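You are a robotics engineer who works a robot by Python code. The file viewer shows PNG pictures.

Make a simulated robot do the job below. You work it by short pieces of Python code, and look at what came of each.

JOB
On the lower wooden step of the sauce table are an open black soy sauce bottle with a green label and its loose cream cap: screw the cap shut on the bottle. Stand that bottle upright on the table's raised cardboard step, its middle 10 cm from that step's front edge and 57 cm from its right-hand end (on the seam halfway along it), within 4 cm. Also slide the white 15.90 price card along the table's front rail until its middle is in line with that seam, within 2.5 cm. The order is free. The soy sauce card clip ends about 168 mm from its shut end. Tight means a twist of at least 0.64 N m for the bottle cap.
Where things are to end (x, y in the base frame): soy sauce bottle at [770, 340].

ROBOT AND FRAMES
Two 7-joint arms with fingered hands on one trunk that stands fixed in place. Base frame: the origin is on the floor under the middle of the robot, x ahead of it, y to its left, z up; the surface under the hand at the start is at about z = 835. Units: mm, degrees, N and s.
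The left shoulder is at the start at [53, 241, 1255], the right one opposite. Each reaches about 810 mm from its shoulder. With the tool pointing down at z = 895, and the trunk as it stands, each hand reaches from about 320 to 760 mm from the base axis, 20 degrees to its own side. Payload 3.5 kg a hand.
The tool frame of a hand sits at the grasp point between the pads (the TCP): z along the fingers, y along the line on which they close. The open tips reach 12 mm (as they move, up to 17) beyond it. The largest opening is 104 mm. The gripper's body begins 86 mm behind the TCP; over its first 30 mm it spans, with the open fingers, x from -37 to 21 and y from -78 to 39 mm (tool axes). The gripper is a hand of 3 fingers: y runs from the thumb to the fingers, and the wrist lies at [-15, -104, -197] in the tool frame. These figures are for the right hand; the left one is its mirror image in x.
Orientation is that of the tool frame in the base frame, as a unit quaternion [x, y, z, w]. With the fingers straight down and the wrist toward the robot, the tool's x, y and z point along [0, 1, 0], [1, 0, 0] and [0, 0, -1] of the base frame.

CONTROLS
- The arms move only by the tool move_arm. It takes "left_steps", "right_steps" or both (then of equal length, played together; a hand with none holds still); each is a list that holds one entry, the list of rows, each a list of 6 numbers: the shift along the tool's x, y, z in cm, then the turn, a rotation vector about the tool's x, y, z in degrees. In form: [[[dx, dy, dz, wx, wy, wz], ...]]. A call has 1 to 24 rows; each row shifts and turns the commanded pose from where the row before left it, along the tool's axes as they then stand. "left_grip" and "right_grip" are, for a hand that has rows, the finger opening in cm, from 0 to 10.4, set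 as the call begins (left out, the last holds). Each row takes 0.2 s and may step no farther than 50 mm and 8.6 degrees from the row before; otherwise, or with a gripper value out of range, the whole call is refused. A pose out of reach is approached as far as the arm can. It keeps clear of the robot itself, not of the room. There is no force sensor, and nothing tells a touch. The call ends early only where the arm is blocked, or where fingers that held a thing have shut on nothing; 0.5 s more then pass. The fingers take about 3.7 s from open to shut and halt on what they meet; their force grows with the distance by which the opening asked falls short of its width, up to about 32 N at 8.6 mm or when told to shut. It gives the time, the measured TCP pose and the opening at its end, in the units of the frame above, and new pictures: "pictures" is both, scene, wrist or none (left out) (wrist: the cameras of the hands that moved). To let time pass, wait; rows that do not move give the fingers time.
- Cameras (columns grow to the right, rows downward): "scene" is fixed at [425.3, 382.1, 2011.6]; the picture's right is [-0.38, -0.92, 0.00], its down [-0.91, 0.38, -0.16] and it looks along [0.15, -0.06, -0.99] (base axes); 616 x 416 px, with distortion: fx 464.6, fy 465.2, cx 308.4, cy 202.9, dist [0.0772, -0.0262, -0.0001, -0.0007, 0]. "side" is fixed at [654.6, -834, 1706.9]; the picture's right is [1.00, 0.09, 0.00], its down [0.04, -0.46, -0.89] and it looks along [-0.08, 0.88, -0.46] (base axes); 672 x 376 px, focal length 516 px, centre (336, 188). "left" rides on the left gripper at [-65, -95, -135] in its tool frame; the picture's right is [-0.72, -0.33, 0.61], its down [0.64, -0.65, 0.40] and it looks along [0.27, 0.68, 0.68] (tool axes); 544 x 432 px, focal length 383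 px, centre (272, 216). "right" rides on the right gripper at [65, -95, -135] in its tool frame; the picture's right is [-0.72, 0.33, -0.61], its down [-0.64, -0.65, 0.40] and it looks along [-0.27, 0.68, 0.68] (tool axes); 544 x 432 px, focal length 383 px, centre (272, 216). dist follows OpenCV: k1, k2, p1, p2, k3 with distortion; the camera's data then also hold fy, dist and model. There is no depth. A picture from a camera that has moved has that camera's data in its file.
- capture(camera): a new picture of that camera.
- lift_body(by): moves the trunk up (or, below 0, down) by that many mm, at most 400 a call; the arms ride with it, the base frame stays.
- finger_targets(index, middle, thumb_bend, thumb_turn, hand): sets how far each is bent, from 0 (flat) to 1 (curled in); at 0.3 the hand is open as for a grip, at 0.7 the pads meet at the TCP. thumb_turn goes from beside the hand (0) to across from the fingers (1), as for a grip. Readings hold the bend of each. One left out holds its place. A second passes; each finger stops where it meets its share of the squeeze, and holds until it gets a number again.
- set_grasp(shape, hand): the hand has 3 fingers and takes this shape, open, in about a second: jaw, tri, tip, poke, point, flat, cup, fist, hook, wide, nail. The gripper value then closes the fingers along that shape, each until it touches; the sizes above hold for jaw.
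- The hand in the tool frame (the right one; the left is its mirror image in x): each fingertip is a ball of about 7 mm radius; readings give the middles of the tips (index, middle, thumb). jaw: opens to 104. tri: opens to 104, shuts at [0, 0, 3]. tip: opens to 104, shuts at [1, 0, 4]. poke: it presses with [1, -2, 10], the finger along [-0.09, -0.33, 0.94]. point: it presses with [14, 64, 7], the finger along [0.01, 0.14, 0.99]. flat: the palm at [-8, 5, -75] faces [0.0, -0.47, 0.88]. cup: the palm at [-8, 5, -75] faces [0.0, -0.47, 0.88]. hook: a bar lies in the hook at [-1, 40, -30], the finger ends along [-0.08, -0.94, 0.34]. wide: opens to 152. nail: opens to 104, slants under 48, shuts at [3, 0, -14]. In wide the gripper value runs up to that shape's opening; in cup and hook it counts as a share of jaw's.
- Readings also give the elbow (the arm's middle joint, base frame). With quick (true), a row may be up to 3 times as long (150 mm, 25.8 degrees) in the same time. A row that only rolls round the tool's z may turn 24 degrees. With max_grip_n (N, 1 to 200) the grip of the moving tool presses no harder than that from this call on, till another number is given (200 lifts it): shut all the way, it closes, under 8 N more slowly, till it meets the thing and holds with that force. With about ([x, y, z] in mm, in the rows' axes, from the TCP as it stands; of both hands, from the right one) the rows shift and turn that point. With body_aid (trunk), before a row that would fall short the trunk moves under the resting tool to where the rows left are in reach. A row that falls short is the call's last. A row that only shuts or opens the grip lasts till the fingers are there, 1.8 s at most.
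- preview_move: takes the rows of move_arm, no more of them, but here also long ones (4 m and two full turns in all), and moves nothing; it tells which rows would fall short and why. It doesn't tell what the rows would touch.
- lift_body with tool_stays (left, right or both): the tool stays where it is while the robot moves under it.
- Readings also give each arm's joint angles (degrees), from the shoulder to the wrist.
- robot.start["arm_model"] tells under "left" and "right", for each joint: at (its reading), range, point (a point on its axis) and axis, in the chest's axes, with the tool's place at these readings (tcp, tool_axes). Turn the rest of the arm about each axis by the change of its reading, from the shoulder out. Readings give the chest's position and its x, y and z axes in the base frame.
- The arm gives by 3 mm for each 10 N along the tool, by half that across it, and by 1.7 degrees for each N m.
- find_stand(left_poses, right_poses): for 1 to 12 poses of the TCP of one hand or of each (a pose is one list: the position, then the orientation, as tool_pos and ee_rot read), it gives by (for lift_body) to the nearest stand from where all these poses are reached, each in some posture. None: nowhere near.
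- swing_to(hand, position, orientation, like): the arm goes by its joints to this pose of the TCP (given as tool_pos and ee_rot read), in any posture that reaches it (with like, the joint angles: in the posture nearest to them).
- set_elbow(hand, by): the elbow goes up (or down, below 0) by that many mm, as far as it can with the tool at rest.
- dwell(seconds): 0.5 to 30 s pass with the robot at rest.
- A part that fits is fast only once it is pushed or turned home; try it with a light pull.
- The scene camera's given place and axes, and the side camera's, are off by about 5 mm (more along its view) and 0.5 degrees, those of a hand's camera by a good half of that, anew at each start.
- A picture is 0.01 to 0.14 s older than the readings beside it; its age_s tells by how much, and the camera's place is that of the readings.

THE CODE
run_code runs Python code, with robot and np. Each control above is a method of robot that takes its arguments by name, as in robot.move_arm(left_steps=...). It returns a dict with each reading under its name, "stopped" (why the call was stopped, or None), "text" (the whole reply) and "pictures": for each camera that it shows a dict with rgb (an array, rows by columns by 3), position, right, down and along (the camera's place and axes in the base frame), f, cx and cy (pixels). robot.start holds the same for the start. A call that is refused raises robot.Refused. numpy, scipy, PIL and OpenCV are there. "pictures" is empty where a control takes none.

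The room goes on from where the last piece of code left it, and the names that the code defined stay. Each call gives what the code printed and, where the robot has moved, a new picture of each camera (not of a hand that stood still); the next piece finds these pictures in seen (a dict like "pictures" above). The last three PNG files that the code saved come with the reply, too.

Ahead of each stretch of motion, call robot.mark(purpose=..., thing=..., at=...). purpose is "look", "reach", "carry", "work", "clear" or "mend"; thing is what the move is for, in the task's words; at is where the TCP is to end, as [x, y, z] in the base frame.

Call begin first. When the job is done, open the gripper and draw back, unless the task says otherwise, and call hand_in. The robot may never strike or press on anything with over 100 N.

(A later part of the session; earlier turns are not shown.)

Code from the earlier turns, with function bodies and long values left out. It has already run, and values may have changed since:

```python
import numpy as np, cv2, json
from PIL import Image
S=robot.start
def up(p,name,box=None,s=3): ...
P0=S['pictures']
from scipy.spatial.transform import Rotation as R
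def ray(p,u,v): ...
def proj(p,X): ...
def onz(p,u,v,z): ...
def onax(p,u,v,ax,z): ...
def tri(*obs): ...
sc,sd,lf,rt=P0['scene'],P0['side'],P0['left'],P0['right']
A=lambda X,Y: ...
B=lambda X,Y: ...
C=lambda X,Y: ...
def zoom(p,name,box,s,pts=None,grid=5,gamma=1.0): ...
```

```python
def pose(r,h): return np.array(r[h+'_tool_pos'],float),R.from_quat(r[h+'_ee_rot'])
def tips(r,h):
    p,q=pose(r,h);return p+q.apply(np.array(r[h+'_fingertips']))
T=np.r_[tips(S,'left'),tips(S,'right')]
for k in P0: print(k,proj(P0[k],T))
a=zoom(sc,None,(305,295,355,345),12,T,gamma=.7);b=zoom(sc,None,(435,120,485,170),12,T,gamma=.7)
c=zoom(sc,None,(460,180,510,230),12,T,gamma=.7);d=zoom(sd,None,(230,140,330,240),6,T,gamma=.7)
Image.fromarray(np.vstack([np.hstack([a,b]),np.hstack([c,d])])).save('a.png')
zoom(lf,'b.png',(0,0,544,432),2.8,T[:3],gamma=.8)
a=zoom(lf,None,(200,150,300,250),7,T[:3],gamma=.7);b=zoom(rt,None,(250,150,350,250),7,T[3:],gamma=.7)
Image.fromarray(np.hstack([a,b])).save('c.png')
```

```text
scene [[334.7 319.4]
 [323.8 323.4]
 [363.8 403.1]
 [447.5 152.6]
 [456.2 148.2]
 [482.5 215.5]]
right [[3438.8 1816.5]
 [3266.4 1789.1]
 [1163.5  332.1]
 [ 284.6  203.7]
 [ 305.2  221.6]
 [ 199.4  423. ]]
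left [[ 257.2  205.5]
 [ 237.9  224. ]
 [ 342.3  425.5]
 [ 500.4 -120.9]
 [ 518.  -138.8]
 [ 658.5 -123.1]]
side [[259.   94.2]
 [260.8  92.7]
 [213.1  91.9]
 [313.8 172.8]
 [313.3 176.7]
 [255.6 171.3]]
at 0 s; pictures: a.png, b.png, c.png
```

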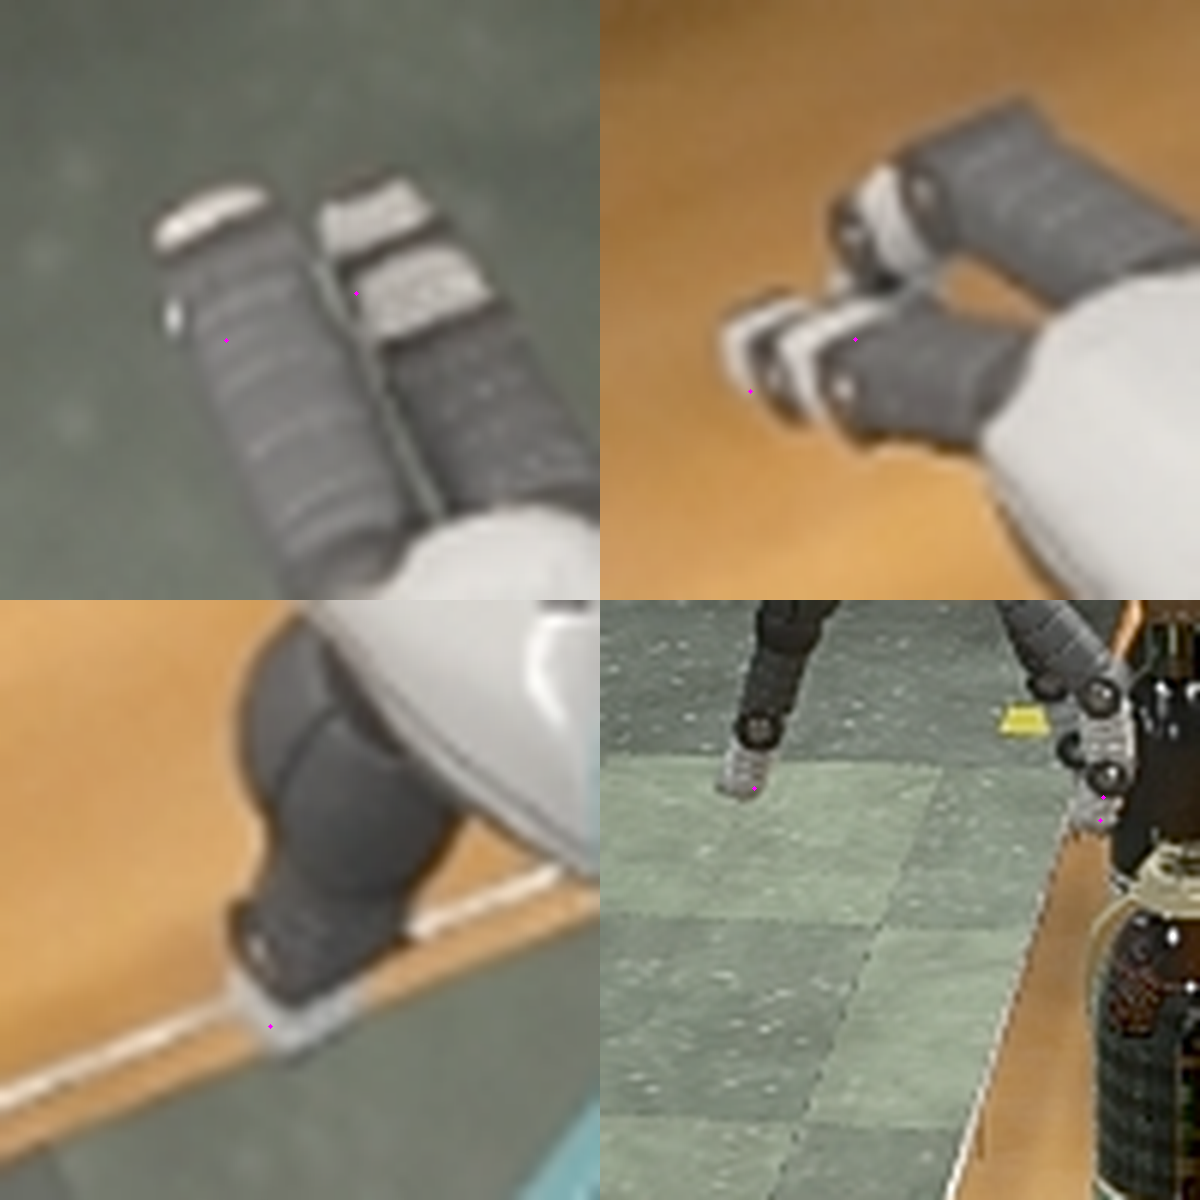

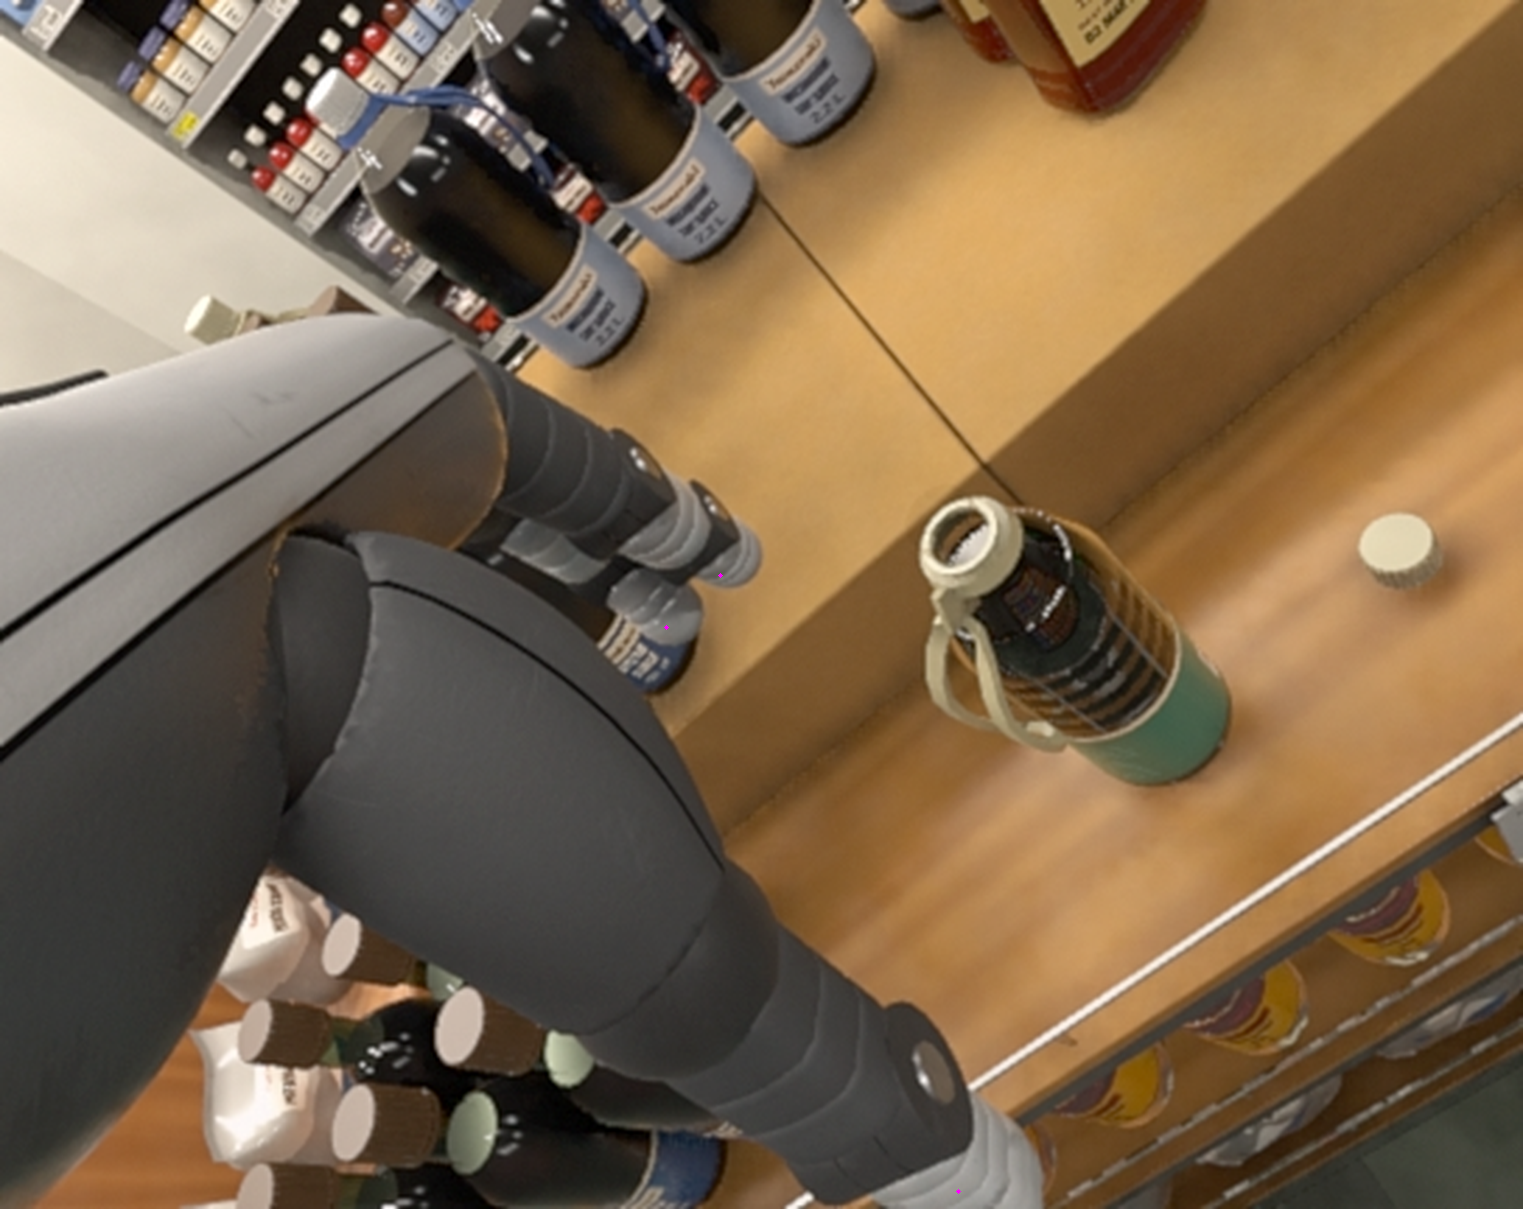

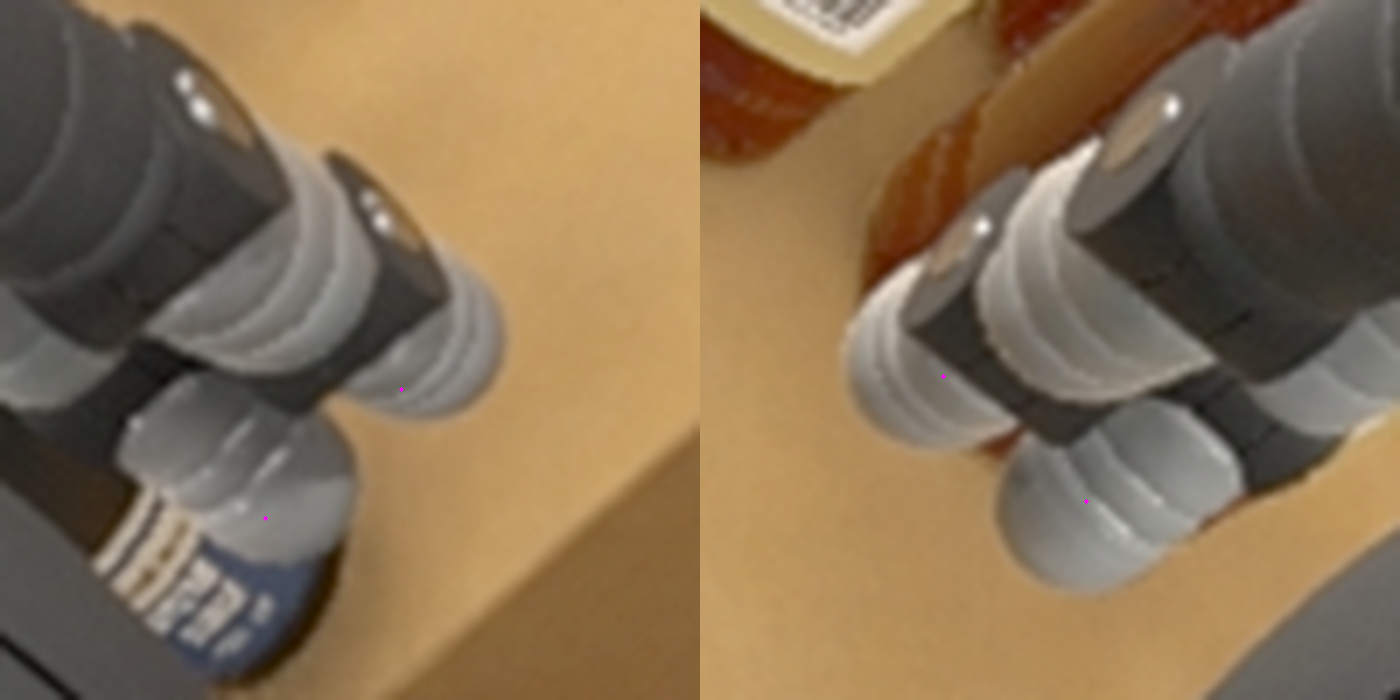

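```python
from scipy.optimize import least_squares
CAM=['scene','side','left','right']
cal={k:np.zeros(6) for k in CAM}
def fix(p,name,c=None):
    c=cal[name] if c is None else c
    M=np.c_[p['right'],p['down'],p['along']]
    M2=M@R.from_rotvec(np.radians(c[3:])).as_matrix()
    q=dict(p);q['position']=np.array(p['position'])+M@c[:3];q['right'],q['down'],q['along']=M2.T
    return q
# observations: (point name, cam name, picture, u, v, sigma px)
OB=[]
def ob(n,c,p,u,v,s=0.5): OB.append((n,c,p,u,v,s))
ob('cap','scene',*A(611,351));ob('cap','side',*B(495,722));ob('cap','left',*C(994,268))
ob('collar','scene',*A(297,402));ob('collar','side',sd,240+1063/12,140+527/12);ob('collar','left',lf,315+310/11,165+297/11)
ob('seam','scene',*A(231,135));ob('seam','side',*B(806,411));ob('seam','left',*C(257,130));ob('seam','right',rt,3,90,1)
ob('clip1','scene',*A(699,592));ob('clip1','side',*B(253,675))
ob('clip2','scene',*A(997,468));ob('clip2','side',*B(183,892))
ob('b1','scene',sc,306/2.5,654/2.5);ob('b1','side',sd,895/2.5,327/2.5,.8);ob('b1','left',lf,459/2.8,1027/2.8)
ob('b2','scene',sc,349/2.5,778/2.5);ob('b2','side',sd,815/2.5,326/2.5,.8);ob('b2','left',lf,354/2.8,1122/2.8)
ob('b3','scene',sc,191/2.5,696/2.5);ob('b3','left',lf,343/2.8,950/2.8,1.2)
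ob('b4','scene',sc,236/2.5,832/2.5);ob('b4','left',lf,256/2.8,1031/2.8,.7)
ob('b5','scene',sc,308/2.5,382/2.5);ob('b5','side',sd,1022/2.5,261/2.5,.8)
ob('w1','side',sd,1216/2.5,484/2.5);ob('w1','right',rt,877/2.5,83/2.5,1)
ob('w2','side',sd,1255/2.5,582/2.5);ob('w2','right',rt,1068/2.5,205/2.5,50)
KN={'rth':T[5],'rmid':T[4],'rind':T[3],'lind':T[0],'lmid':T[1]}
ob('rth','side',sd,240+163/12,140+365/12,.7);ob('rmid','side',sd,240+862/12,140+428/12,1)
ob('rth','scene',sc,460+290/12,180+(1000-600)/12,1.5);ob('rind','scene',sc,435+(765-600)/12,120+350/12,1.5)
ob('lmid','left',lf,200+275/7,150+485/7,2);ob('lind','left',lf,200+425/7,150+340/7,2)
ob('rmid','right',rt,250+380/7,150+510/7,2);ob('rind','right',rt,250+228/7,150+367/7,2)
def bundle(verbose=True):
    names=sorted({o[0] for o in OB if o[0] not in KN})
    X0=[tri(*[(fix(o[2],o[1]),o[3],o[4]) for o in OB if o[0]==n])[0] for n in names]
    x0=np.r_[np.concatenate([cal[k] for k in CAM]),np.concatenate(X0)]
    sig={'scene':[4,4,7,.4,.4,.4],'side':[4,4,7,.4,.4,.4],'left':[2.2,2.2,3.5,.25,.25,.25],'right':[2.2,2.2,3.5,.25,.25,.25]}
    def f(x):
        c={k:x[6*i:6*i+6] for i,k in enumerate(CAM)}
        Pt=dict(zip(names,x[24:].reshape(-1,3)));Pt.update(KN)
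        r=[(proj(fix(p,k,c[k]),Pt[n])-[u,v])/s for n,k,p,u,v,s in OB]
        r+=[c[k]/sig[k] for k in CAM]
        return np.concatenate(r)
    s=least_squares(f,x0,loss='soft_l1')
    for i,k in enumerate(CAM): cal[k]=s.x[6*i:6*i+6]
    Pt=dict(zip(names,s.x[24:].reshape(-1,3)))
    if verbose:
        for k in CAM: print(k,np.round(cal[k],2).tolist())
        for n in names: print(n,Pt[n])
        r=f(s.x)
        print([(o[0],o[1],np.round(r[2*i:2*i+2]*o[5],1).tolist()) for i,o in enumerate(OB) if np.abs(r[2*i:2*i+2]*o[5]).max()>0.9])
    return Pt
Pt=bundle()
```

```text
scene [0.02, 2.3, -10.31, -0.32, -0.37, -0.18]
side [4.53, -0.02, 3.2, -0.06, -0.08, -0.25]
left [-2.53, 2.76, 18.94, 0.0, 0.06, 0.13]
right [0.71, -0.16, 5.1, -0.04, 0.12, 0.08]
b1 [ 582.9  730.6 1063.5]
b2 [ 441.   704.7 1162.9]
b3 [ 591.5  810.3 1085.5]
b4 [ 507.8  759.1 1173.4]
b5 [ 736.4  603.7 1236.5]
cap [522.4 204.  858.3]
clip1 [394.4 212.7 869.8]
clip2 [395.   52.9 869.9]
collar [ 529.4  363.6 1091.2]
seam [671.7 342.4 964.4]
w1 [ 872.3   94.  1225.1]
w2 [ 878.1  -41.2 1219.4]
[('cap', 'left', [1.2, 0.2]), ('b1', 'scene', [-0.4, 4.9]), ('b1', 'side', [-1.0, 10.7]), ('b1', 'left', [0.1, -39.0]), ('b2', 'scene', [-0.6, 23.8]), ('b2', 'side', [-13.9, -16.9]), ('b3', 'left', [-0.6, 8.5]), ('b4', 'scene', [0.2, -21.0]), ('b4', 'left', [-0.3, 3.0]), ('w2', 'right', [-11.5, 31.0]), ('rth', 'scene', [-0.7, -1.5]), ('rmid', 'right', [-0.4, -1.2]), ('rind', 'right', [0.3, 1.0])]
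at 0 s; pictures: none, as the robot has not moved
```

```python
OB=[o for o in OB if not (o[0] in('b1','b2') and o[1]=='left') and o[0] not in('b3','b4','w2')]
for k in CAM: cal[k]=np.zeros(6)
Pt=bundle()
SC,SD,LF,RT=[fix(P0[k],k) for k in CAM]
zc=Pt['b1'][2]
bs=[onz(SC,u/2.5,v/2.5,zc) for u,v in[(306,654),(349,778),(191,696),(236,832),(77,748),(118,878)]]
print(np.array(bs));print(proj(LF,bs)*2.8)
```

```text
scene [-1.07, 1.23, -2.13, -0.33, -0.12, -0.01]
side [3.18, -1.35, 4.5, -0.18, -0.03, -0.11]
left [-0.7, 2.59, 2.42, -0.05, -0.3, 0.01]
right [0.82, -0.21, 8.07, -0.07, 0.13, 0.03]
b1 [ 585.   704.  1107.9]
b2 [ 485.   704.9 1105.5]
b5 [ 735.5  597.8 1235.5]
cap [520.7 200.1 858.1]
clip1 [394.6 210.1 870.8]
clip2 [394.7  51.3 870.8]
collar [ 529.6  361.5 1090.5]
seam [671.3 339.7 965.2]
w1 [ 871.7   93.3 1223.8]
[('rth', 'scene', [-0.4, -1.2]), ('lmid', 'left', [1.5, -0.1]), ('lind', 'left', [-0.4, 1.8]), ('rmid', 'right', [-0.2, -1.2])]
[[ 584.8  704.  1107.9]
 [ 484.8  704.1 1107.9]
 [ 588.   792.4 1107.9]
 [ 480.3  792.4 1107.9]
 [ 583.8  880.  1107.9]
 [ 482.7  879.8 1107.9]]
[[ 437.6  862.1]
 [ 460.7 1024.5]
 [ 342.   943.8]
 [ 353.4 1122.9]
 [ 254.7 1029.5]
 [ 254.9 1200.2]]
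at 0 s; pictures: none, as the robot has not moved
```

```python
ob('b2','left',lf,459/2.8,1027/2.8)
ob('b3','scene',sc,191/2.5,696/2.5);ob('b3','left',lf,343/2.8,950/2.8,1.2)
ob('b4','scene',sc,236/2.5,832/2.5);ob('b4','left',lf,354/2.8,1122/2.8)
ob('b6','scene',sc,77/2.5,748/2.5);ob('b6','left',lf,256/2.8,1031/2.8,.7)
Pt=bundle()
SC,SD,LF,RT=[fix(P0[k],k) for k in CAM]
def circ(c,r,z=None,n=36):
    t=np.linspace(0,2*np.pi,n,endpoint=False)
    return np.c_[c[0]+r*np.cos(t),c[1]+r*np.sin(t),np.full(n,c[2] if z is None else z)]
b=Pt['collar'];c=Pt['cap']
M=np.r_[circ(b,17),circ(b,15,1107),circ(b,46,842),circ(b,46,937),circ(b,46,1010),circ(c,18.5),circ(c,19,835)]
zoom(SD,'a.png',(290,165,370,315),8,M,gamma=.7)
zoom(LF,'b.png',(310,160,530,300),6.5,M,gamma=.8)
zoom(SC,'c.png',(265,190,385,270),11,M,gamma=.8)
```

```text
scene [-1.37, 1.41, -2.68, -0.32, -0.11, 0.01]
side [3.28, -0.68, 3.94, -0.14, -0.03, -0.1]
left [-0.81, 2.56, 3.36, -0.05, -0.27, -0.02]
right [0.81, -0.2, 7.97, -0.07, 0.13, 0.04]
b1 [ 585.2  704.2 1108.4]
b2 [ 484.8  705.2 1107. ]
b3 [ 588.8  794.9 1103.7]
b4 [ 481.3  793.2 1106.2]
b5 [ 735.6  597.9 1235.9]
b6 [ 584.7  882.2 1104.7]
cap [520.8 200.2 858.4]
clip1 [394.6 210.3 870.9]
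clip2 [394.6  51.4 870.8]
collar [ 529.6  361.6 1090.6]
seam [671.3 339.7 965.3]
w1 [ 871.9   93.3 1223.8]
[('rth', 'scene', [-0.4, -1.3]), ('lmid', 'left', [1.3, -0.0]), ('lind', 'left', [-0.4, 1.8]), ('rmid', 'right', [-0.2, -1.2]), ('b3', 'left', [0.4, -1.2])]
at 0 s; pictures: a.png, b.png, c.png
```

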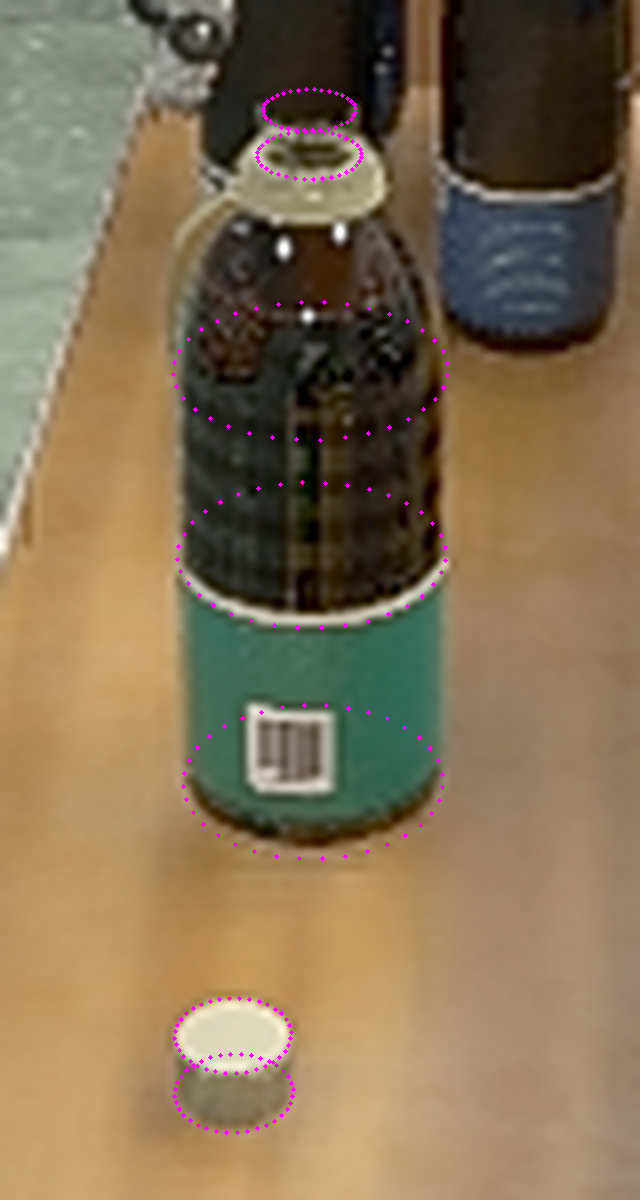

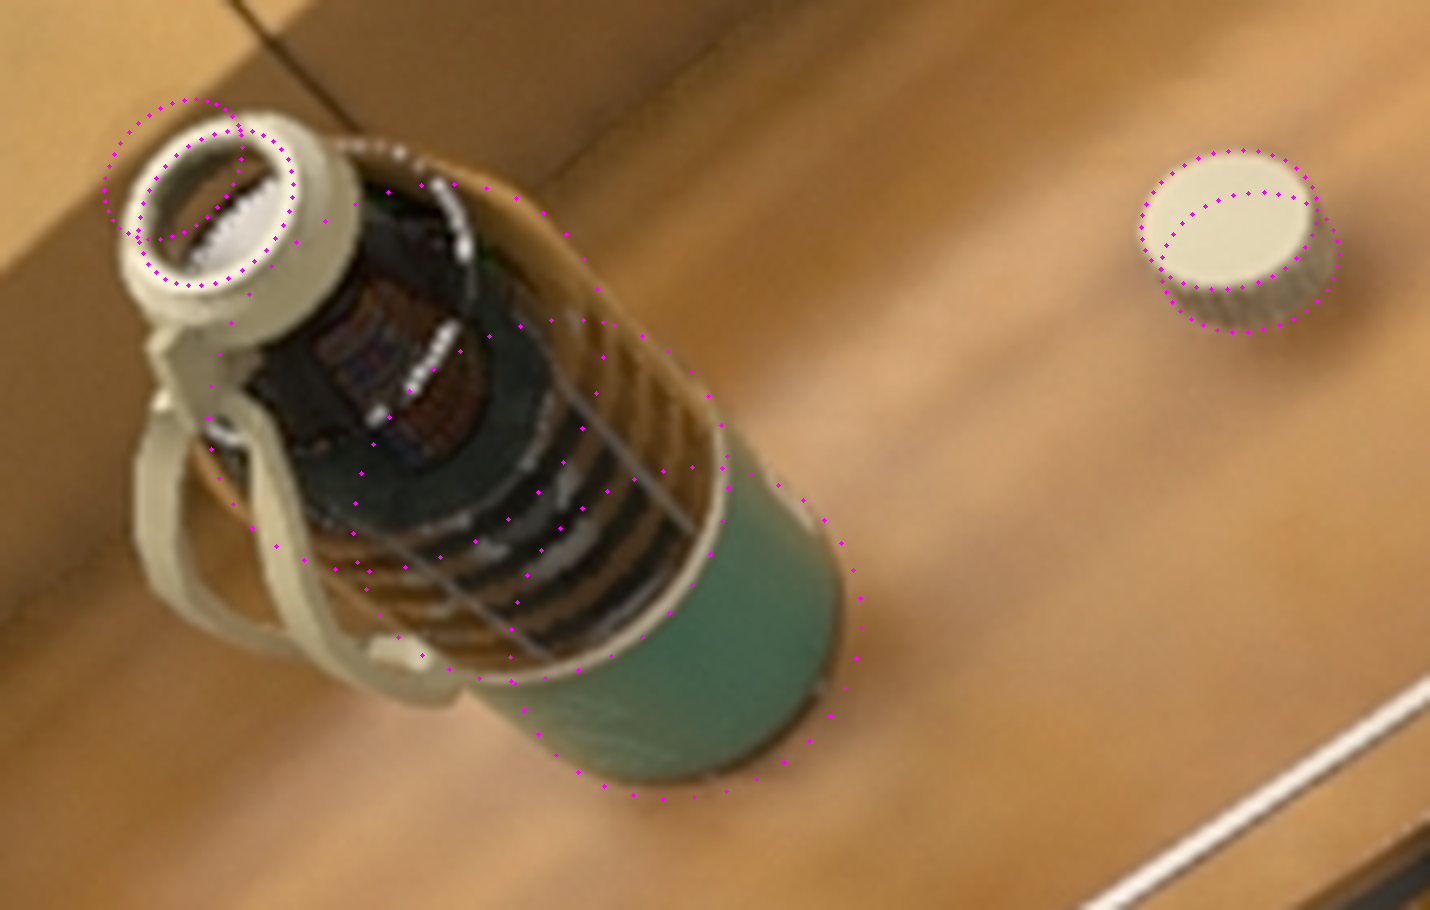

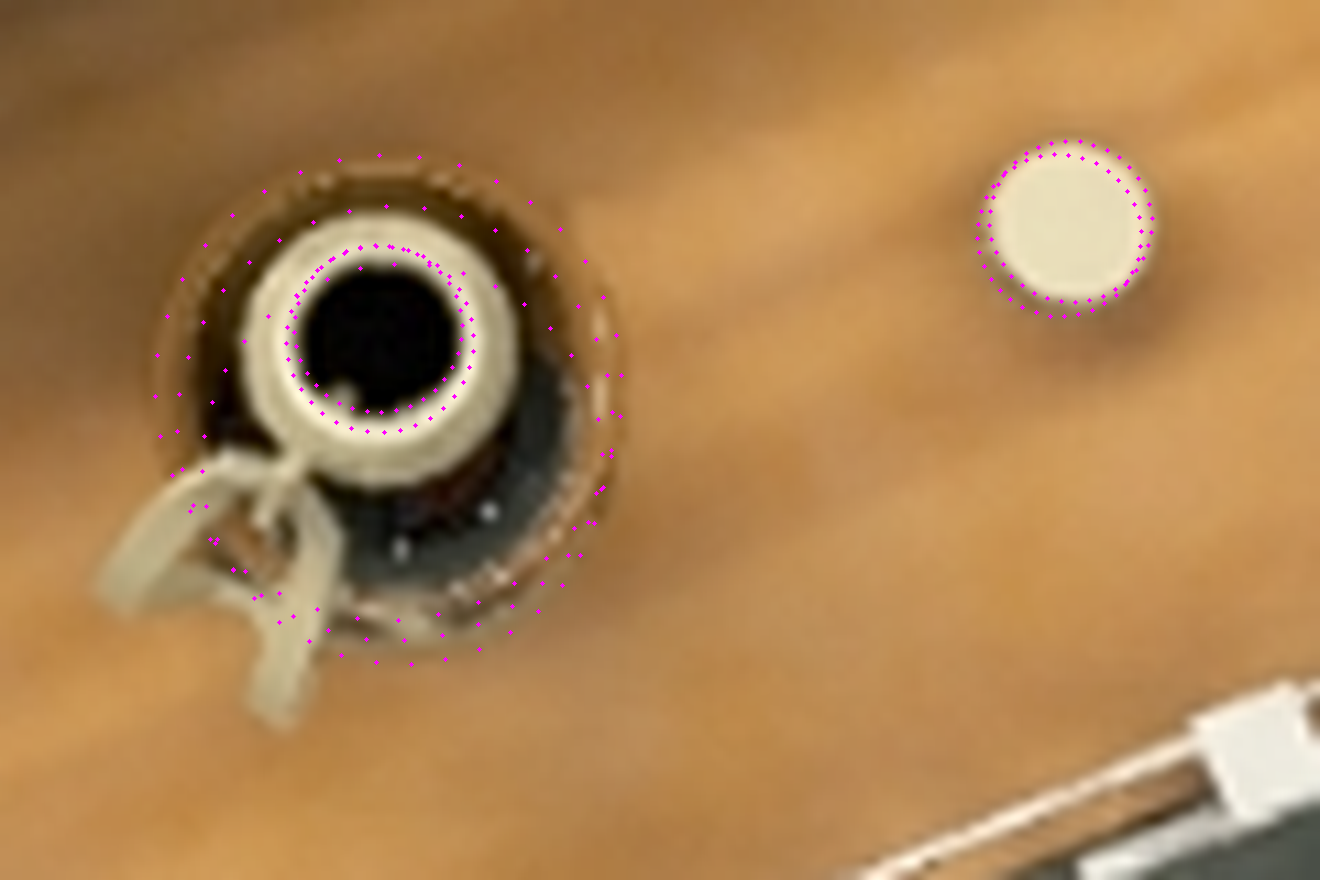

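```python
print('handle bottom',tri((SC,265+225/11,190+585/11),(LF,310+420/6.5,160+680/6.5)))
print('handle side1',tri((SC,265+120/11,190+590/11),(LF,310+160/6.5,160+540/6.5)))
print('handle side2',tri((SC,265+275/11,190+710/11),(LF,310+305/6.5,160+620/6.5)))
print('twin top',tri((SD,1348/2.5,224/2.5),(LF,197/2.8,313/2.8)))
print('twin top',tri((SD,1321/2.5,196/2.5),(LF,197/2.8,313/2.8)))
# rail: line along y; intersect planes
def plane(p,a,b):
    o,d1=ray(p,*a);_,d2=ray(p,*b);n=np.cross(d1,d2);n/=np.linalg.norm(n);return n,n@o
n1,d1=plane(SC,(240+165/5,140+797/5),(240+1190/5,140+373/5));n2,d2=plane(LF,(300+445/5,140+1098/5),(300+1218/5,140+582/5))
for y in(250,340,420):
    print('rail',np.linalg.solve(np.array([n1,n2,[0,1,0]]),[d1,d2,y]))
print('edge',onz(SC,240+230/5,140+798/5,835),onz(SC,240+1120/5,140+430/5,835))
print('card ends',onax(SC,240+590/5,140+660/5,2,850),onax(SC,240+797/5,140+578/5,2,850))
for u,v in[(668,575),(714,558),(731,609),(686,626)]: print('clip',onz(SC,240+u/5,140+v/5,871))
print('post',onz(LF,1073/2.8,1043/2.8,835),onz(SD,220+367/5,150+415/5,835),onz(SD,220+250/5,150+800/5,835))
zoom(SD,'a.png',(235,270,295,376),11,gamma=.7)
zoom(LF,'b.png',(484,250,544,330),12,gamma=.7)
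zoom(SD,'c.png',(500,65,560,185),10,gamma=.7)
AM=S['arm_model']
def fk(h,q,chest=None):
    m=AM[h];Rr=np.eye(3);t=np.zeros(3);pts=[];axs=[]
    for i in range(7):
        p=np.array(m['point'][i]);a=np.array(m['axis'][i]);a=a/np.linalg.norm(a)
        pts.append(Rr@p+t);axs.append(Rr@a)
        Ri=R.from_rotvec(a*np.radians(q[i]-m['at'][i])).as_matrix()
        t=t+Rr@(p-Ri@p);Rr=Rr@Ri
    P=Rr@np.array(m['tcp'])+t;Mt=Rr@np.array(m['tool_axes']).T
    cp,ca=chest if chest is not None else CH
    return cp+ca@P,ca@Mt,cp+np.array(pts)@ca.T,np.array(axs)@ca.T
CH=(np.array(S['chest position']),np.array(S['chest axes']).T)
for h in('left','right'):
    P,Mt,pts,axs=fk(h,S[h+'_joint angles']);print(P,pts,np.linalg.norm(pts[3]-pts[1]),np.linalg.norm(pts[5]-pts[3]),(pts[5]-P)@Mt,axs[6]@Mt)
```

```text
handle bottom (array([511.6, 408.5, 932.9]), array([0.8, 0.8]))
handle side1 (array([ 510.7,  421.2, 1041.8]), array([3.1, 3.1]))
handle side2 (array([ 478.3,  404.4, 1035. ]), array([1.3, 1.3]))
twin top (array([1129.8,  739.3, 1247.6]), array([0.3, 0.3]))
twin top (array([1086.7,  721.8, 1271.4]), array([14.2, 14.2]))
rail [402.6 250.  872.5]
rail [403.  340.  872.4]
rail [403.3 420.  872.3]
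edge [390.1 460.8 835. ] [387.7 -23.9 835. ]
card ends [384.2 270.4 850. ] [382.  159.5 850. ]
clip [407.9 221.  871. ]
clip [406.9 196.9 871. ]
clip [381.3 199.3 871. ]
clip [382.1 222.8 871. ]
post [404.7 514.1 835. ] [401.5 515.6 835. ] [401.9 156.8 835. ]
[ 297.9  375.7 1332. ] [[  51.7  173.7 1254.8]
 [  51.7  240.7 1254.8]
 [  29.7  323.6 1283.6]
 [  -2.7  514.7 1372.2]
 [  62.2  489.9 1435. ]
 [ 193.2  390.8 1529.1]
 [ 226.3  390.9 1485.3]] 303.00667100927933 279.94007363947316 [  15.1 -104.5 -197.3] [-0.  -0.6 -0.8]
[ 466.7   83.7 1260.9] [[  51.7 -173.3 1254.8]
 [  51.7 -240.3 1254.8]
 [ 130.6 -237.1 1299.1]
 [ 312.5 -201.2 1404. ]
 [ 345.4 -117.6 1430.4]
 [ 362.    68.9 1458. ]
 [ 395.2   68.9 1414.1]] 303.00567967897445 279.8629171977043 [ -15.1 -104.5 -197.2] [0.  0.6 0.8]
at 0 s; pictures: a.png, b.png, c.png
```

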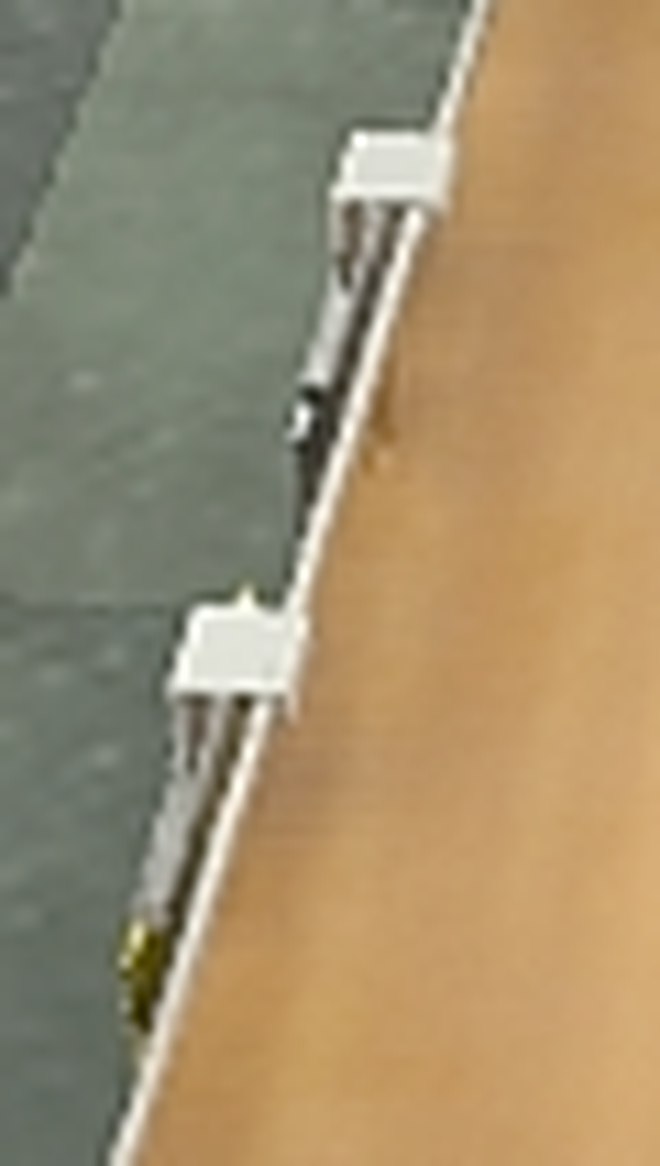

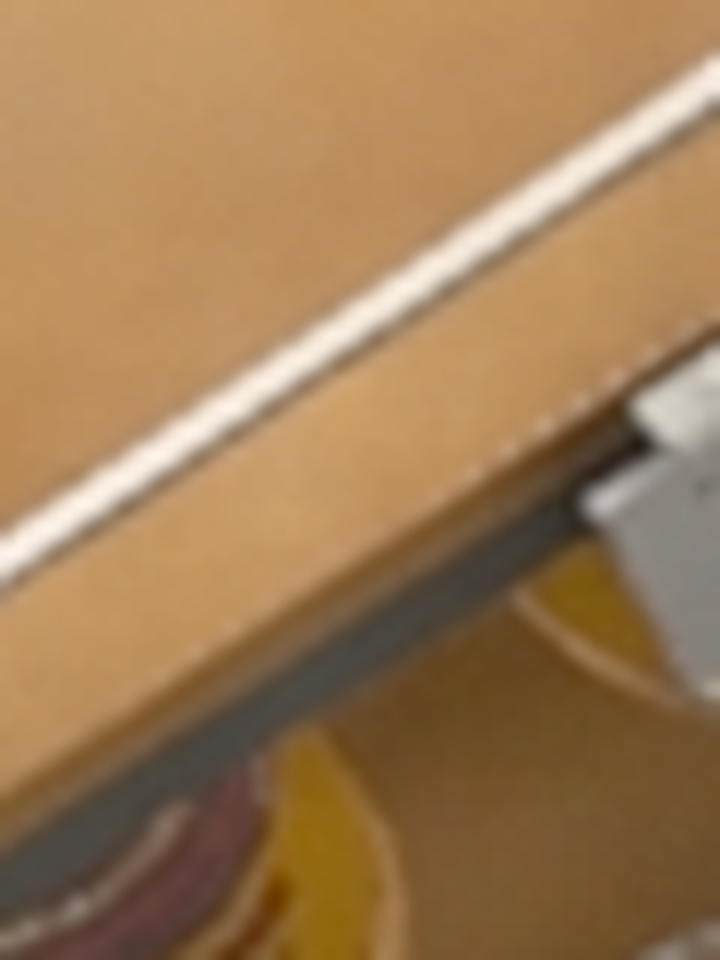

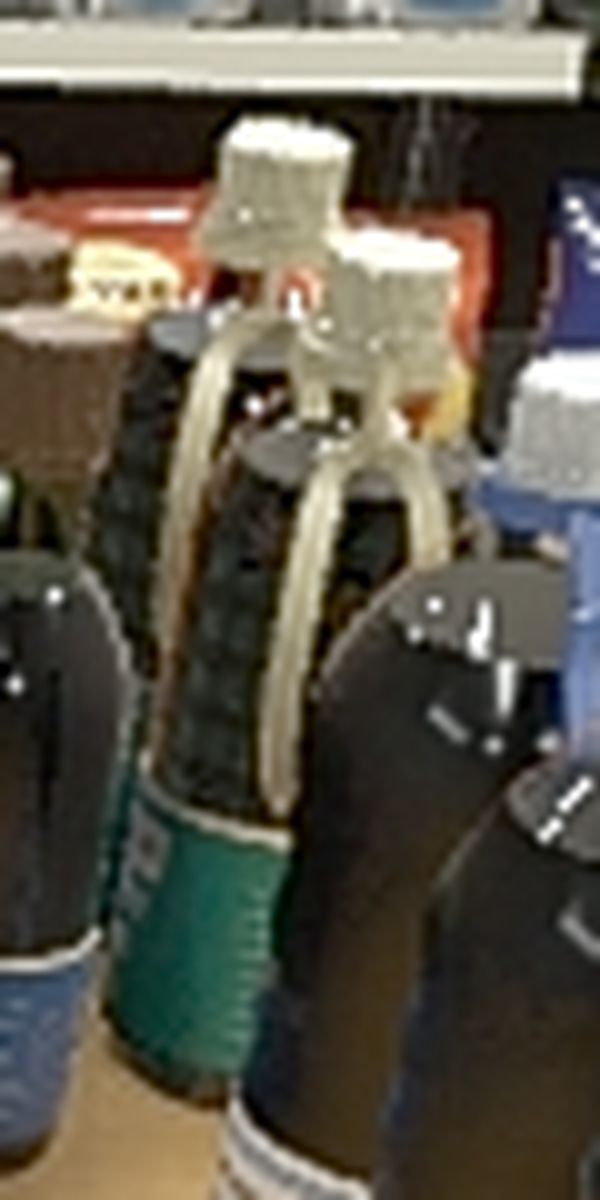

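```python
def down(az):  # tool z down, tool y at azimuth az
    a=np.radians(az);y=np.array([np.cos(a),np.sin(a),0]);z=np.array([0,0,-1.]);return R.from_matrix(np.c_[np.cross(y,z),y,z])
def sideL(az,pitch=0): # left hand, tool z at azimuth az, x down
    a=np.radians(az);p=np.radians(pitch);z=np.array([np.cos(a)*np.cos(p),np.sin(a)*np.cos(p),-np.sin(p)]);y=np.array([-np.sin(a),np.cos(a),0]);return R.from_matrix(np.c_[np.cross(y,z),y,z])
def PL(p,q): return [float(v) for v in np.r_[p,q.as_quat()]]
for az in(20,35,50,65,80,95):
    r=robot.find_stand(right_poses=[PL([521,200,850],down(az))]);print(az,r['text'])
for az in(35,55,75):
    r=robot.find_stand(right_poses=[PL([530,362,1108],down(az))]);print('top',az,r['text'])
for az in(-70,-55,-40,-25):
    r=robot.find_stand(left_poses=[PL([770,340,1120],sideL(az))]);print('place',az,r['text'])
print(r.keys())
```

```text
20 by: -300.0
35 by: -300.0
50 by: -300.0
65 by: -300.0
80 by: -300.0
95 by: -300.0
top 35 by: None
top 55 by: None
top 75 by: None
place -70 by: -300.0
place -55 by: -300.0
place -40 by: -200.0
place -25 by: -200.0
dict_keys(['stopped', 'text', 'by', 'pictures'])
at 0 s; pictures: scene, side
```

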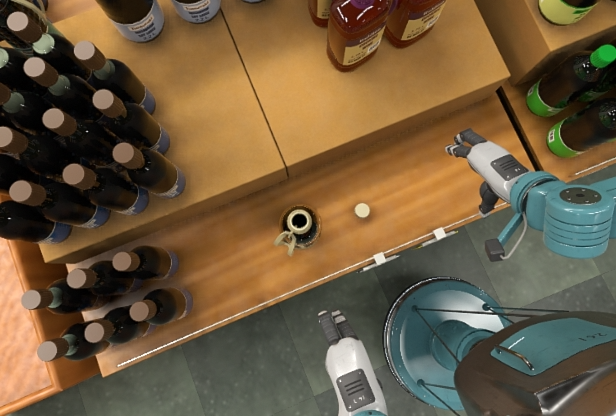

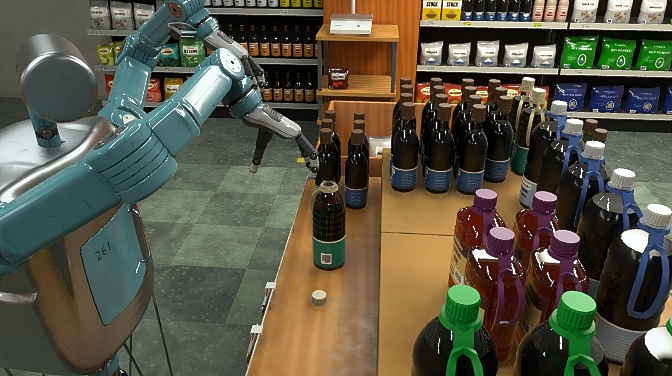

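```python
cur={h:pose(S,h) for h in('left','right')}
def rel(a,b):
    (p0,q0),(p1,q1)=a,b
    return [float(v) for v in np.r_[q0.inv().apply(np.array(p1,float)-p0)/10,np.degrees((q0.inv()*q1).as_rotvec())]]
def prev(h,*ps):
    seq=[cur[h]]+[(np.array(p,float),q) for p,q in ps]
    rows=[rel(a,b) for a,b in zip(seq[:-1],seq[1:])]
    return robot.preview_move(**{h+'_steps':[rows]})
r=prev('left',([500,400,1200],sideL(-40)),([770,340,1120],sideL(-40)));print(r)
r=prev('right',([500,150,1100],down(50)),([521,200,850],down(55)));print(r['text'])
r=prev('left',([500,250,1100],down(0)),([521,200,850],down(0)));print(r['text'])
for x in (600,650,700,740,780,820,860,900,940,980):
    print(x,[robot.find_stand(left_poses=[PL([x,241,z],sideL(-28))])['by'] for z in (1500,1400,1270,1150,1050,950)])
```

```text
{'stopped': None, 'text': 'every row is in reach\nleft fingertips at the last pose, as now bent (base frame): [[810.0, 383.0, 1126.0], [811.0, 383.0, 1109.0], [734.0, 294.0, 1120.0]]', 'every row is in reach': '', 'left fingertips at the last pose, as now bent (base frame)': [[810.0, 383.0, 1126.0], [811.0, 383.0, 1109.0], [734.0, 294.0, 1120.0]], 'pictures': {}}
right hand would fall short: row 2 (row 2: joint 2, 7 at its end (1 is at the shoulder); short by 20.0 mm and 0.0 degrees; the last pose is in reach with the trunk moved by -100.0 mm; with body_aid the robot looks for a place from which the rows are in reach)
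right fingertips at the last pose, as now bent (base frame): [[548.0, 250.0, 847.0], [562.0, 241.0, 846.0], [486.0, 151.0, 848.0]]
left hand would fall short: row 2 (row 2: joint 1, 2 at its end (1 is at the shoulder); short by 66.0 mm and 0.0 degrees; another posture of the arm reaches the last pose; with body_aid the robot looks for a place from which the rows are in reach)
left fingertips at the last pose, as now bent (base frame): [[579.0, 194.0, 847.0], [580.0, 211.0, 846.0], [462.0, 200.0, 848.0]]
600 [0.0, 0.0, 0.0, 0.0, 0.0, -100.0]
650 [0.0, 0.0, 0.0, 0.0, 0.0, -100.0]
700 [100.0, 0.0, 0.0, 0.0, -100.0, -100.0]
740 [200.0, 0.0, 0.0, -100.0, -100.0, -200.0]
780 [200.0, 0.0, -100.0, -200.0, -200.0, -200.0]
820 [None, None, -200.0, -300.0, -300.0, -300.0]
860 [None, None, None, -300.0, -300.0, -300.0]
900 [None, None, None, -300.0, -300.0, -300.0]
940 [None, None, None, None, None, -300.0]
980 [None, None, None, None, None, None]
at 0 s; pictures: scene, side
```

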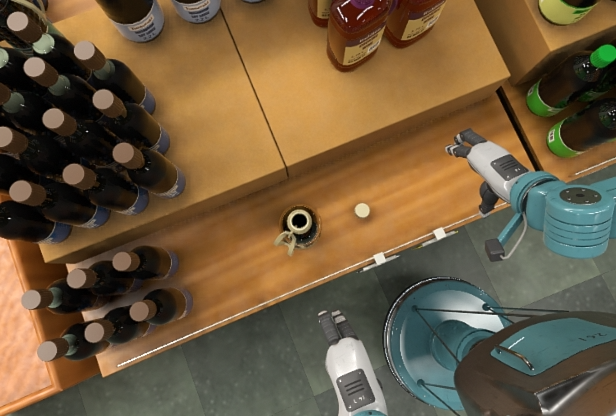

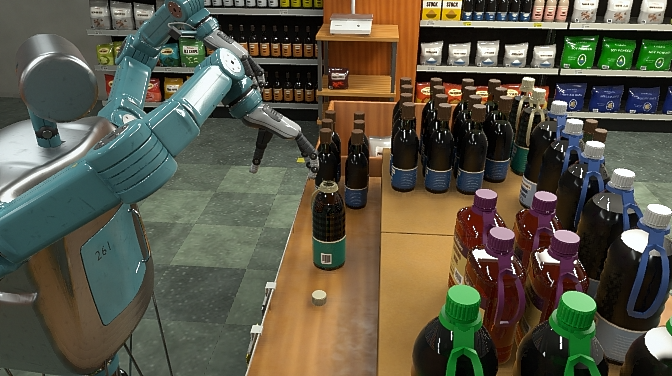

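```python
def sideR(az,pitch=0):
    a=np.radians(az);p=np.radians(pitch);z=np.array([np.cos(a)*np.cos(p),np.sin(a)*np.cos(p),-np.sin(p)]);y=-np.array([-np.sin(a),np.cos(a),0]);return R.from_matrix(np.c_[np.cross(y,z),y,z])
for az in (80,95):
    r=prev('right',([500,150,1000],sideR(az,10)),([530,370,950],sideR(az,5)));print(r['text'].split('\n')[0])
# sample all IK postures via elbow circle
def ik(h,p,q,q0,chest=None,it=60,w=None):
    m=AM[h];lo,hi=np.array(m['range']).T;x=np.array(q0,float);Mt=q.as_matrix()
    for _ in range(it):
        P,M,pts,axs=fk(h,x,chest)
        e=np.r_[p-P,200*R.from_matrix(Mt@M.T).as_rotvec()]
        if np.linalg.norm(e)<0.3: break
        J=np.r_[np.cross(axs,P-pts).T,200*axs.T]
        act=np.ones(7,bool)
        for k in range(3):
            Ja=J*act;d=np.degrees(Ja.T@np.linalg.solve(Ja@Ja.T+100*np.eye(6),e))
            bad=((x<=lo+1e-6)&(d<0))|((x>=hi-1e-6)&(d>0))
            if not (bad&act).any(): break
            act&=~bad
        d*=min(1,15/np.abs(d).max());x=np.clip(x+d,lo,hi)
    return x,np.linalg.norm(e)
# probe the trunk's bow through find_stand's reach limit
def lim(z,by):
    a,b=600,1050
    for _ in range(7):
        m=(a+b)/2;r=robot.find_stand(left_poses=[PL([m,241,z],sideL(-28))])['by']
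        if r is not None and abs(r)<=abs(by): a=m
        else: b=m
    return a
for by,z in((0,1270),(-100,1170),(-200,1070),(-300,970)): print(by,lim(z,by))
```

```text
right hand would fall short: row 1, 2 (row 1: joint 5 at its end (1 is at the shoulder); short by 79.0 mm and 23.0 degrees; no clear posture reaches the last pose from here; with body_aid the robot looks for a place from which the rows are in reach)
right hand would fall short: row 2 (row 2: joint 2 at its end (1 is at the shoulder); short by 69.0 mm and 2.0 degrees; the last pose is in reach with the trunk moved by -200.0 mm; with body_aid the robot looks for a place from which the rows are in reach)
0 744.140625
-100 772.265625
-200 810.9375
-300 937.5
at 0 s; pictures: scene, side
```

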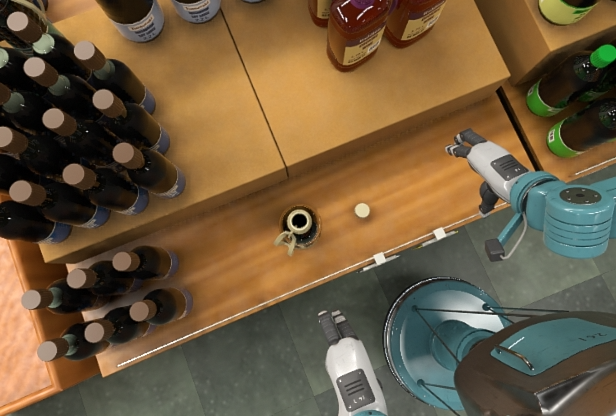

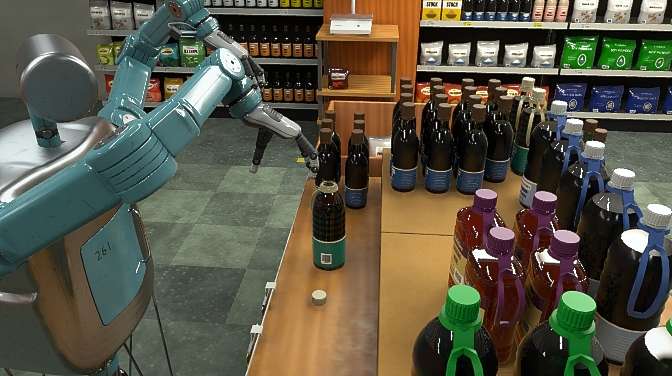

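```python
def chest_at(by):
    pit=np.interp(-by,[0,100,200,300],[5.2,10,16.5,40]);a=np.radians(pit)
    return np.array([350*np.sin(a),0,1256.6+by]),R.from_rotvec([0,a,0]).as_matrix()
C1=chest_at(-100)
rng=np.random.default_rng(0)
def allsol(h,p,q,chest,n=30):
    lo,hi=np.array(AM[h]['range']).T;out=[]
    for _ in range(n):
        x,e=ik(h,np.array(p,float),q,rng.uniform(lo,hi),chest,it=50)
        if e<1: out.append((np.minimum(x-lo,hi-x).min(),x,fk(h,x,chest)[2][3]))
    return sorted(out,key=lambda t:-t[0])
qr0=np.array(S['right_joint angles']);ql0=np.array(S['left_joint angles'])
for az in(20,35,50,65,80):
    x,e=ik('right',np.array([521,200,850.]),down(az),qr0,C1,150);print('cap',az,x,round(e,1))
for bp in[(480,0),(500,50),(500,100),(520,150),(480,100),(470,50)]:
    p=np.array([*bp,1108.]);x0,e=ik('right',p,down(0),qr0,C1);res=[]
    for sgn in(1,-1):
        x=x0;az=0
        while abs(az)<300:
            x2,e=ik('right',p,down(az+sgn*5),x,C1)
            if e>1: break
            x=x2;az+=sgn*5
        res+=[az,x]
    print(bp,*res)
for nm,p,q in[('clip',[395,210,868],down(0)),('grasp',[530,362,915],sideL(-55,15)),('mid',[500,60,915],sideL(-70,15)),('end',[770,340,1050],sideL(-35,15))]:
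    print(nm)
    for m,x,el in allsol('left',p,q,C1)[:5]: print('  ',round(m),x,el)
```

```text
cap 20 [  94.9  -20.5 -107.2   59.  -123.2   59.4 -105.2] 0.1
cap 35 [  93.7  -16.  -104.6   61.4 -120.8   51.5 -122.3] 0.0
cap 50 [  92.   -13.3 -101.7   60.  -112.4   45.  -145.4] 0.2
cap 65 [  95.3  -13.7 -107.4   55.8  -90.    37.  -172. ] 2.8
cap 80 [  95.9   -6.7 -105.5   63.8 -100.5   34.6 -172. ] 68.8
(480, 0) 65 [ 110.9   26.2  -75.    98.4  -83.5   71.4 -169.4] -100 [ 140.4  -22.6 -131.6   48.7  -42.7  115.   -31.9]
(500, 50) 65 [ 111.1   16.2  -75.9   87.6  -85.5   70.8 -170.6] -70 [ 131.8  -22.3 -107.8   47.7  -76.4  115.   -51.2]
(500, 100) 65 [ 111.5    7.2  -76.2   80.   -87.7   70.4 -169.3] -45 [125.8 -22.6 -92.1  52.3 -97.8 112.  -67.7]
(520, 150) 60 [ 112.7   -3.8  -77.    65.7  -90.7   69.8 -167.8] -15 [ 124.5  -22.4  -90.1   52.7 -103.4   95.6  -92.6]
(480, 100) 70 [ 110.9    8.2  -75.    83.4  -85.9   70.7 -171.8] -50 [126.9 -23.  -92.2  54.6 -94.  115.  -60.2]
(470, 50) 70 [ 110.5   17.8  -74.4   93.4  -84.    71.3 -171.1] -75 [ 136.   -21.6 -110.    54.3  -67.1  115.   -41.6]
clip
grasp
   37 [ 59.4  85.2 -87.8 107.1  97.3  25.   61. ] [ 122.1  538.7 1118.7]
   37 [  65.7   85.1  -94.6  107.1  -82.4  -25.6 -118.9] [ 123.8  538.6 1120.7]
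   37 [ 26.   84.  -51.9 107.1  96.   21.5  59.9] [ 112.4  538.1 1105.9]
   24 [ -8.4  65.   -1.5 107.1 139.8  -0.6   1.4] [  67.2  513.5 1022.4]
   16 [ 30.6  -7.3  57.  107.1  52.6 -85.4  13.6] [201.5 226.1 875.7]
mid
   21 [ 24.9  41.5 -45.5 123.3  -7.5 -31.5 128.8] [161.5 425.  926.8]
   21 [ 26.4  42.5 -47.4 123.3  -9.4 -31.8 131.8] [165.7 428.8 931.6]
   21 [  8.2  18.7 -19.7 123.3  23.6 -36.   76.1] [ 98.5 327.8 863.5]
   21 [ 19.6  37.  -38.3 123.3   0.2 -31.1 116.2] [144.7 407.7 908.7]
   21 [  8.1  18.4 -19.5 123.3  23.9 -36.1  75.6] [ 98.  326.4 863.1]
end
   60 [ 58.9  36.5 -27.7  76.5  19.5 -36.3 108.1] [ 285.7  409.3 1007.5]
   53 [ 63.2  41.7 -38.7  76.5  18.5 -34.1 118.9] [ 283.9  427.5 1028.8]
   53 [ 55.7  30.1 -16.6  76.5  19.7 -38.8  96.5] [289.5 384.6 987.7]
   52 [ 55.5  29.3 -15.4  76.5  19.7 -39.1  95.2] [290.1 381.5 985.8]
   41 [ 53.9  18.1   0.7  76.5  18.3 -43.1  77.6] [299.8 334.3 966.3]
at 0 s; pictures: none, as the robot has not moved
```

```python
pR,qR=pose(S,'right')
def tool_of(X): return qR.inv().apply(X-pR)
print('PIP',tool_of(onax(SD,240+880/12,140+195/12,1,62)),'DIP',tool_of(onax(SD,240+895/12,140+355/12,1,64)),'thumb IP',tool_of(onax(SD,240+197/12,140+255/12,1,75)))
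# rectified view of the hand's mid plane
def rect(p,o,ex,ey,w,h,s):
    u,v=np.meshgrid(np.arange(int(w*s))/s,np.arange(int(h*s))/s)
    X=np.array(o)+u[...,None]*np.array(ex)+v[...,None]*np.array(ey)
    uv=proj(p,X.reshape(-1,3)).reshape(*u.shape,2).astype(np.float32)-0.5
    return cv2.remap(p['rgb'],uv[...,0],uv[...,1],cv2.INTER_CUBIC)
im=rect(SD,pR+[-160,-5,240],[1,0,0],[0,0,-1],260,280,4)
im=(255*(im/255.)**.7).astype(np.uint8)
for y in range(-160,101,20):
    for z in range(-240,41,20): cv2.circle(im,((y+160)*4,(z+240)*4),2,(255,0,255),-1)
cv2.circle(im,(640,960),5,(255,0,0),-1);cv2.circle(im,(640,960-60),182,(255,255,0),1)
Image.fromarray(im).save('a.png')
im=rect(LF,[530+66*np.cos(np.radians(122))-60*np.sin(np.radians(122))*-1,362+66*np.sin(np.radians(122))-60*np.cos(np.radians(122)),1120],[-np.sin(np.radians(122)),np.cos(np.radians(122)),0],[0,0,-1],120,250,4)
for rr in(48,55,62,68):
    o,d=ray(LF,310+420/6.5,160+685/6.5)
    ts=np.linspace(400,800,4001);X=o+ts[:,None]*d;rad=np.hypot(X[:,0]-529.6,X[:,1]-361.6);i=np.argmax(rad<rr);print(rr,X[i],np.degrees(np.arctan2(X[i,1]-361.6,X[i,0]-529.6)))
```

```text
PIP [-21.9  64.8 -43.2] DIP [-19.9  66.3 -14.2] thumb IP [ -9.2 -50.  -22. ]
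48 [ 401.6  375.7 1121.4] 173.69696990773124
55 [496.7 405.7 956.4] 126.72194817769359
62 [481.7 401.  982.4] 140.58073421910706
68 [472.1 397.9 999. ] 147.68306813626512
at 0 s; pictures: a.png
```

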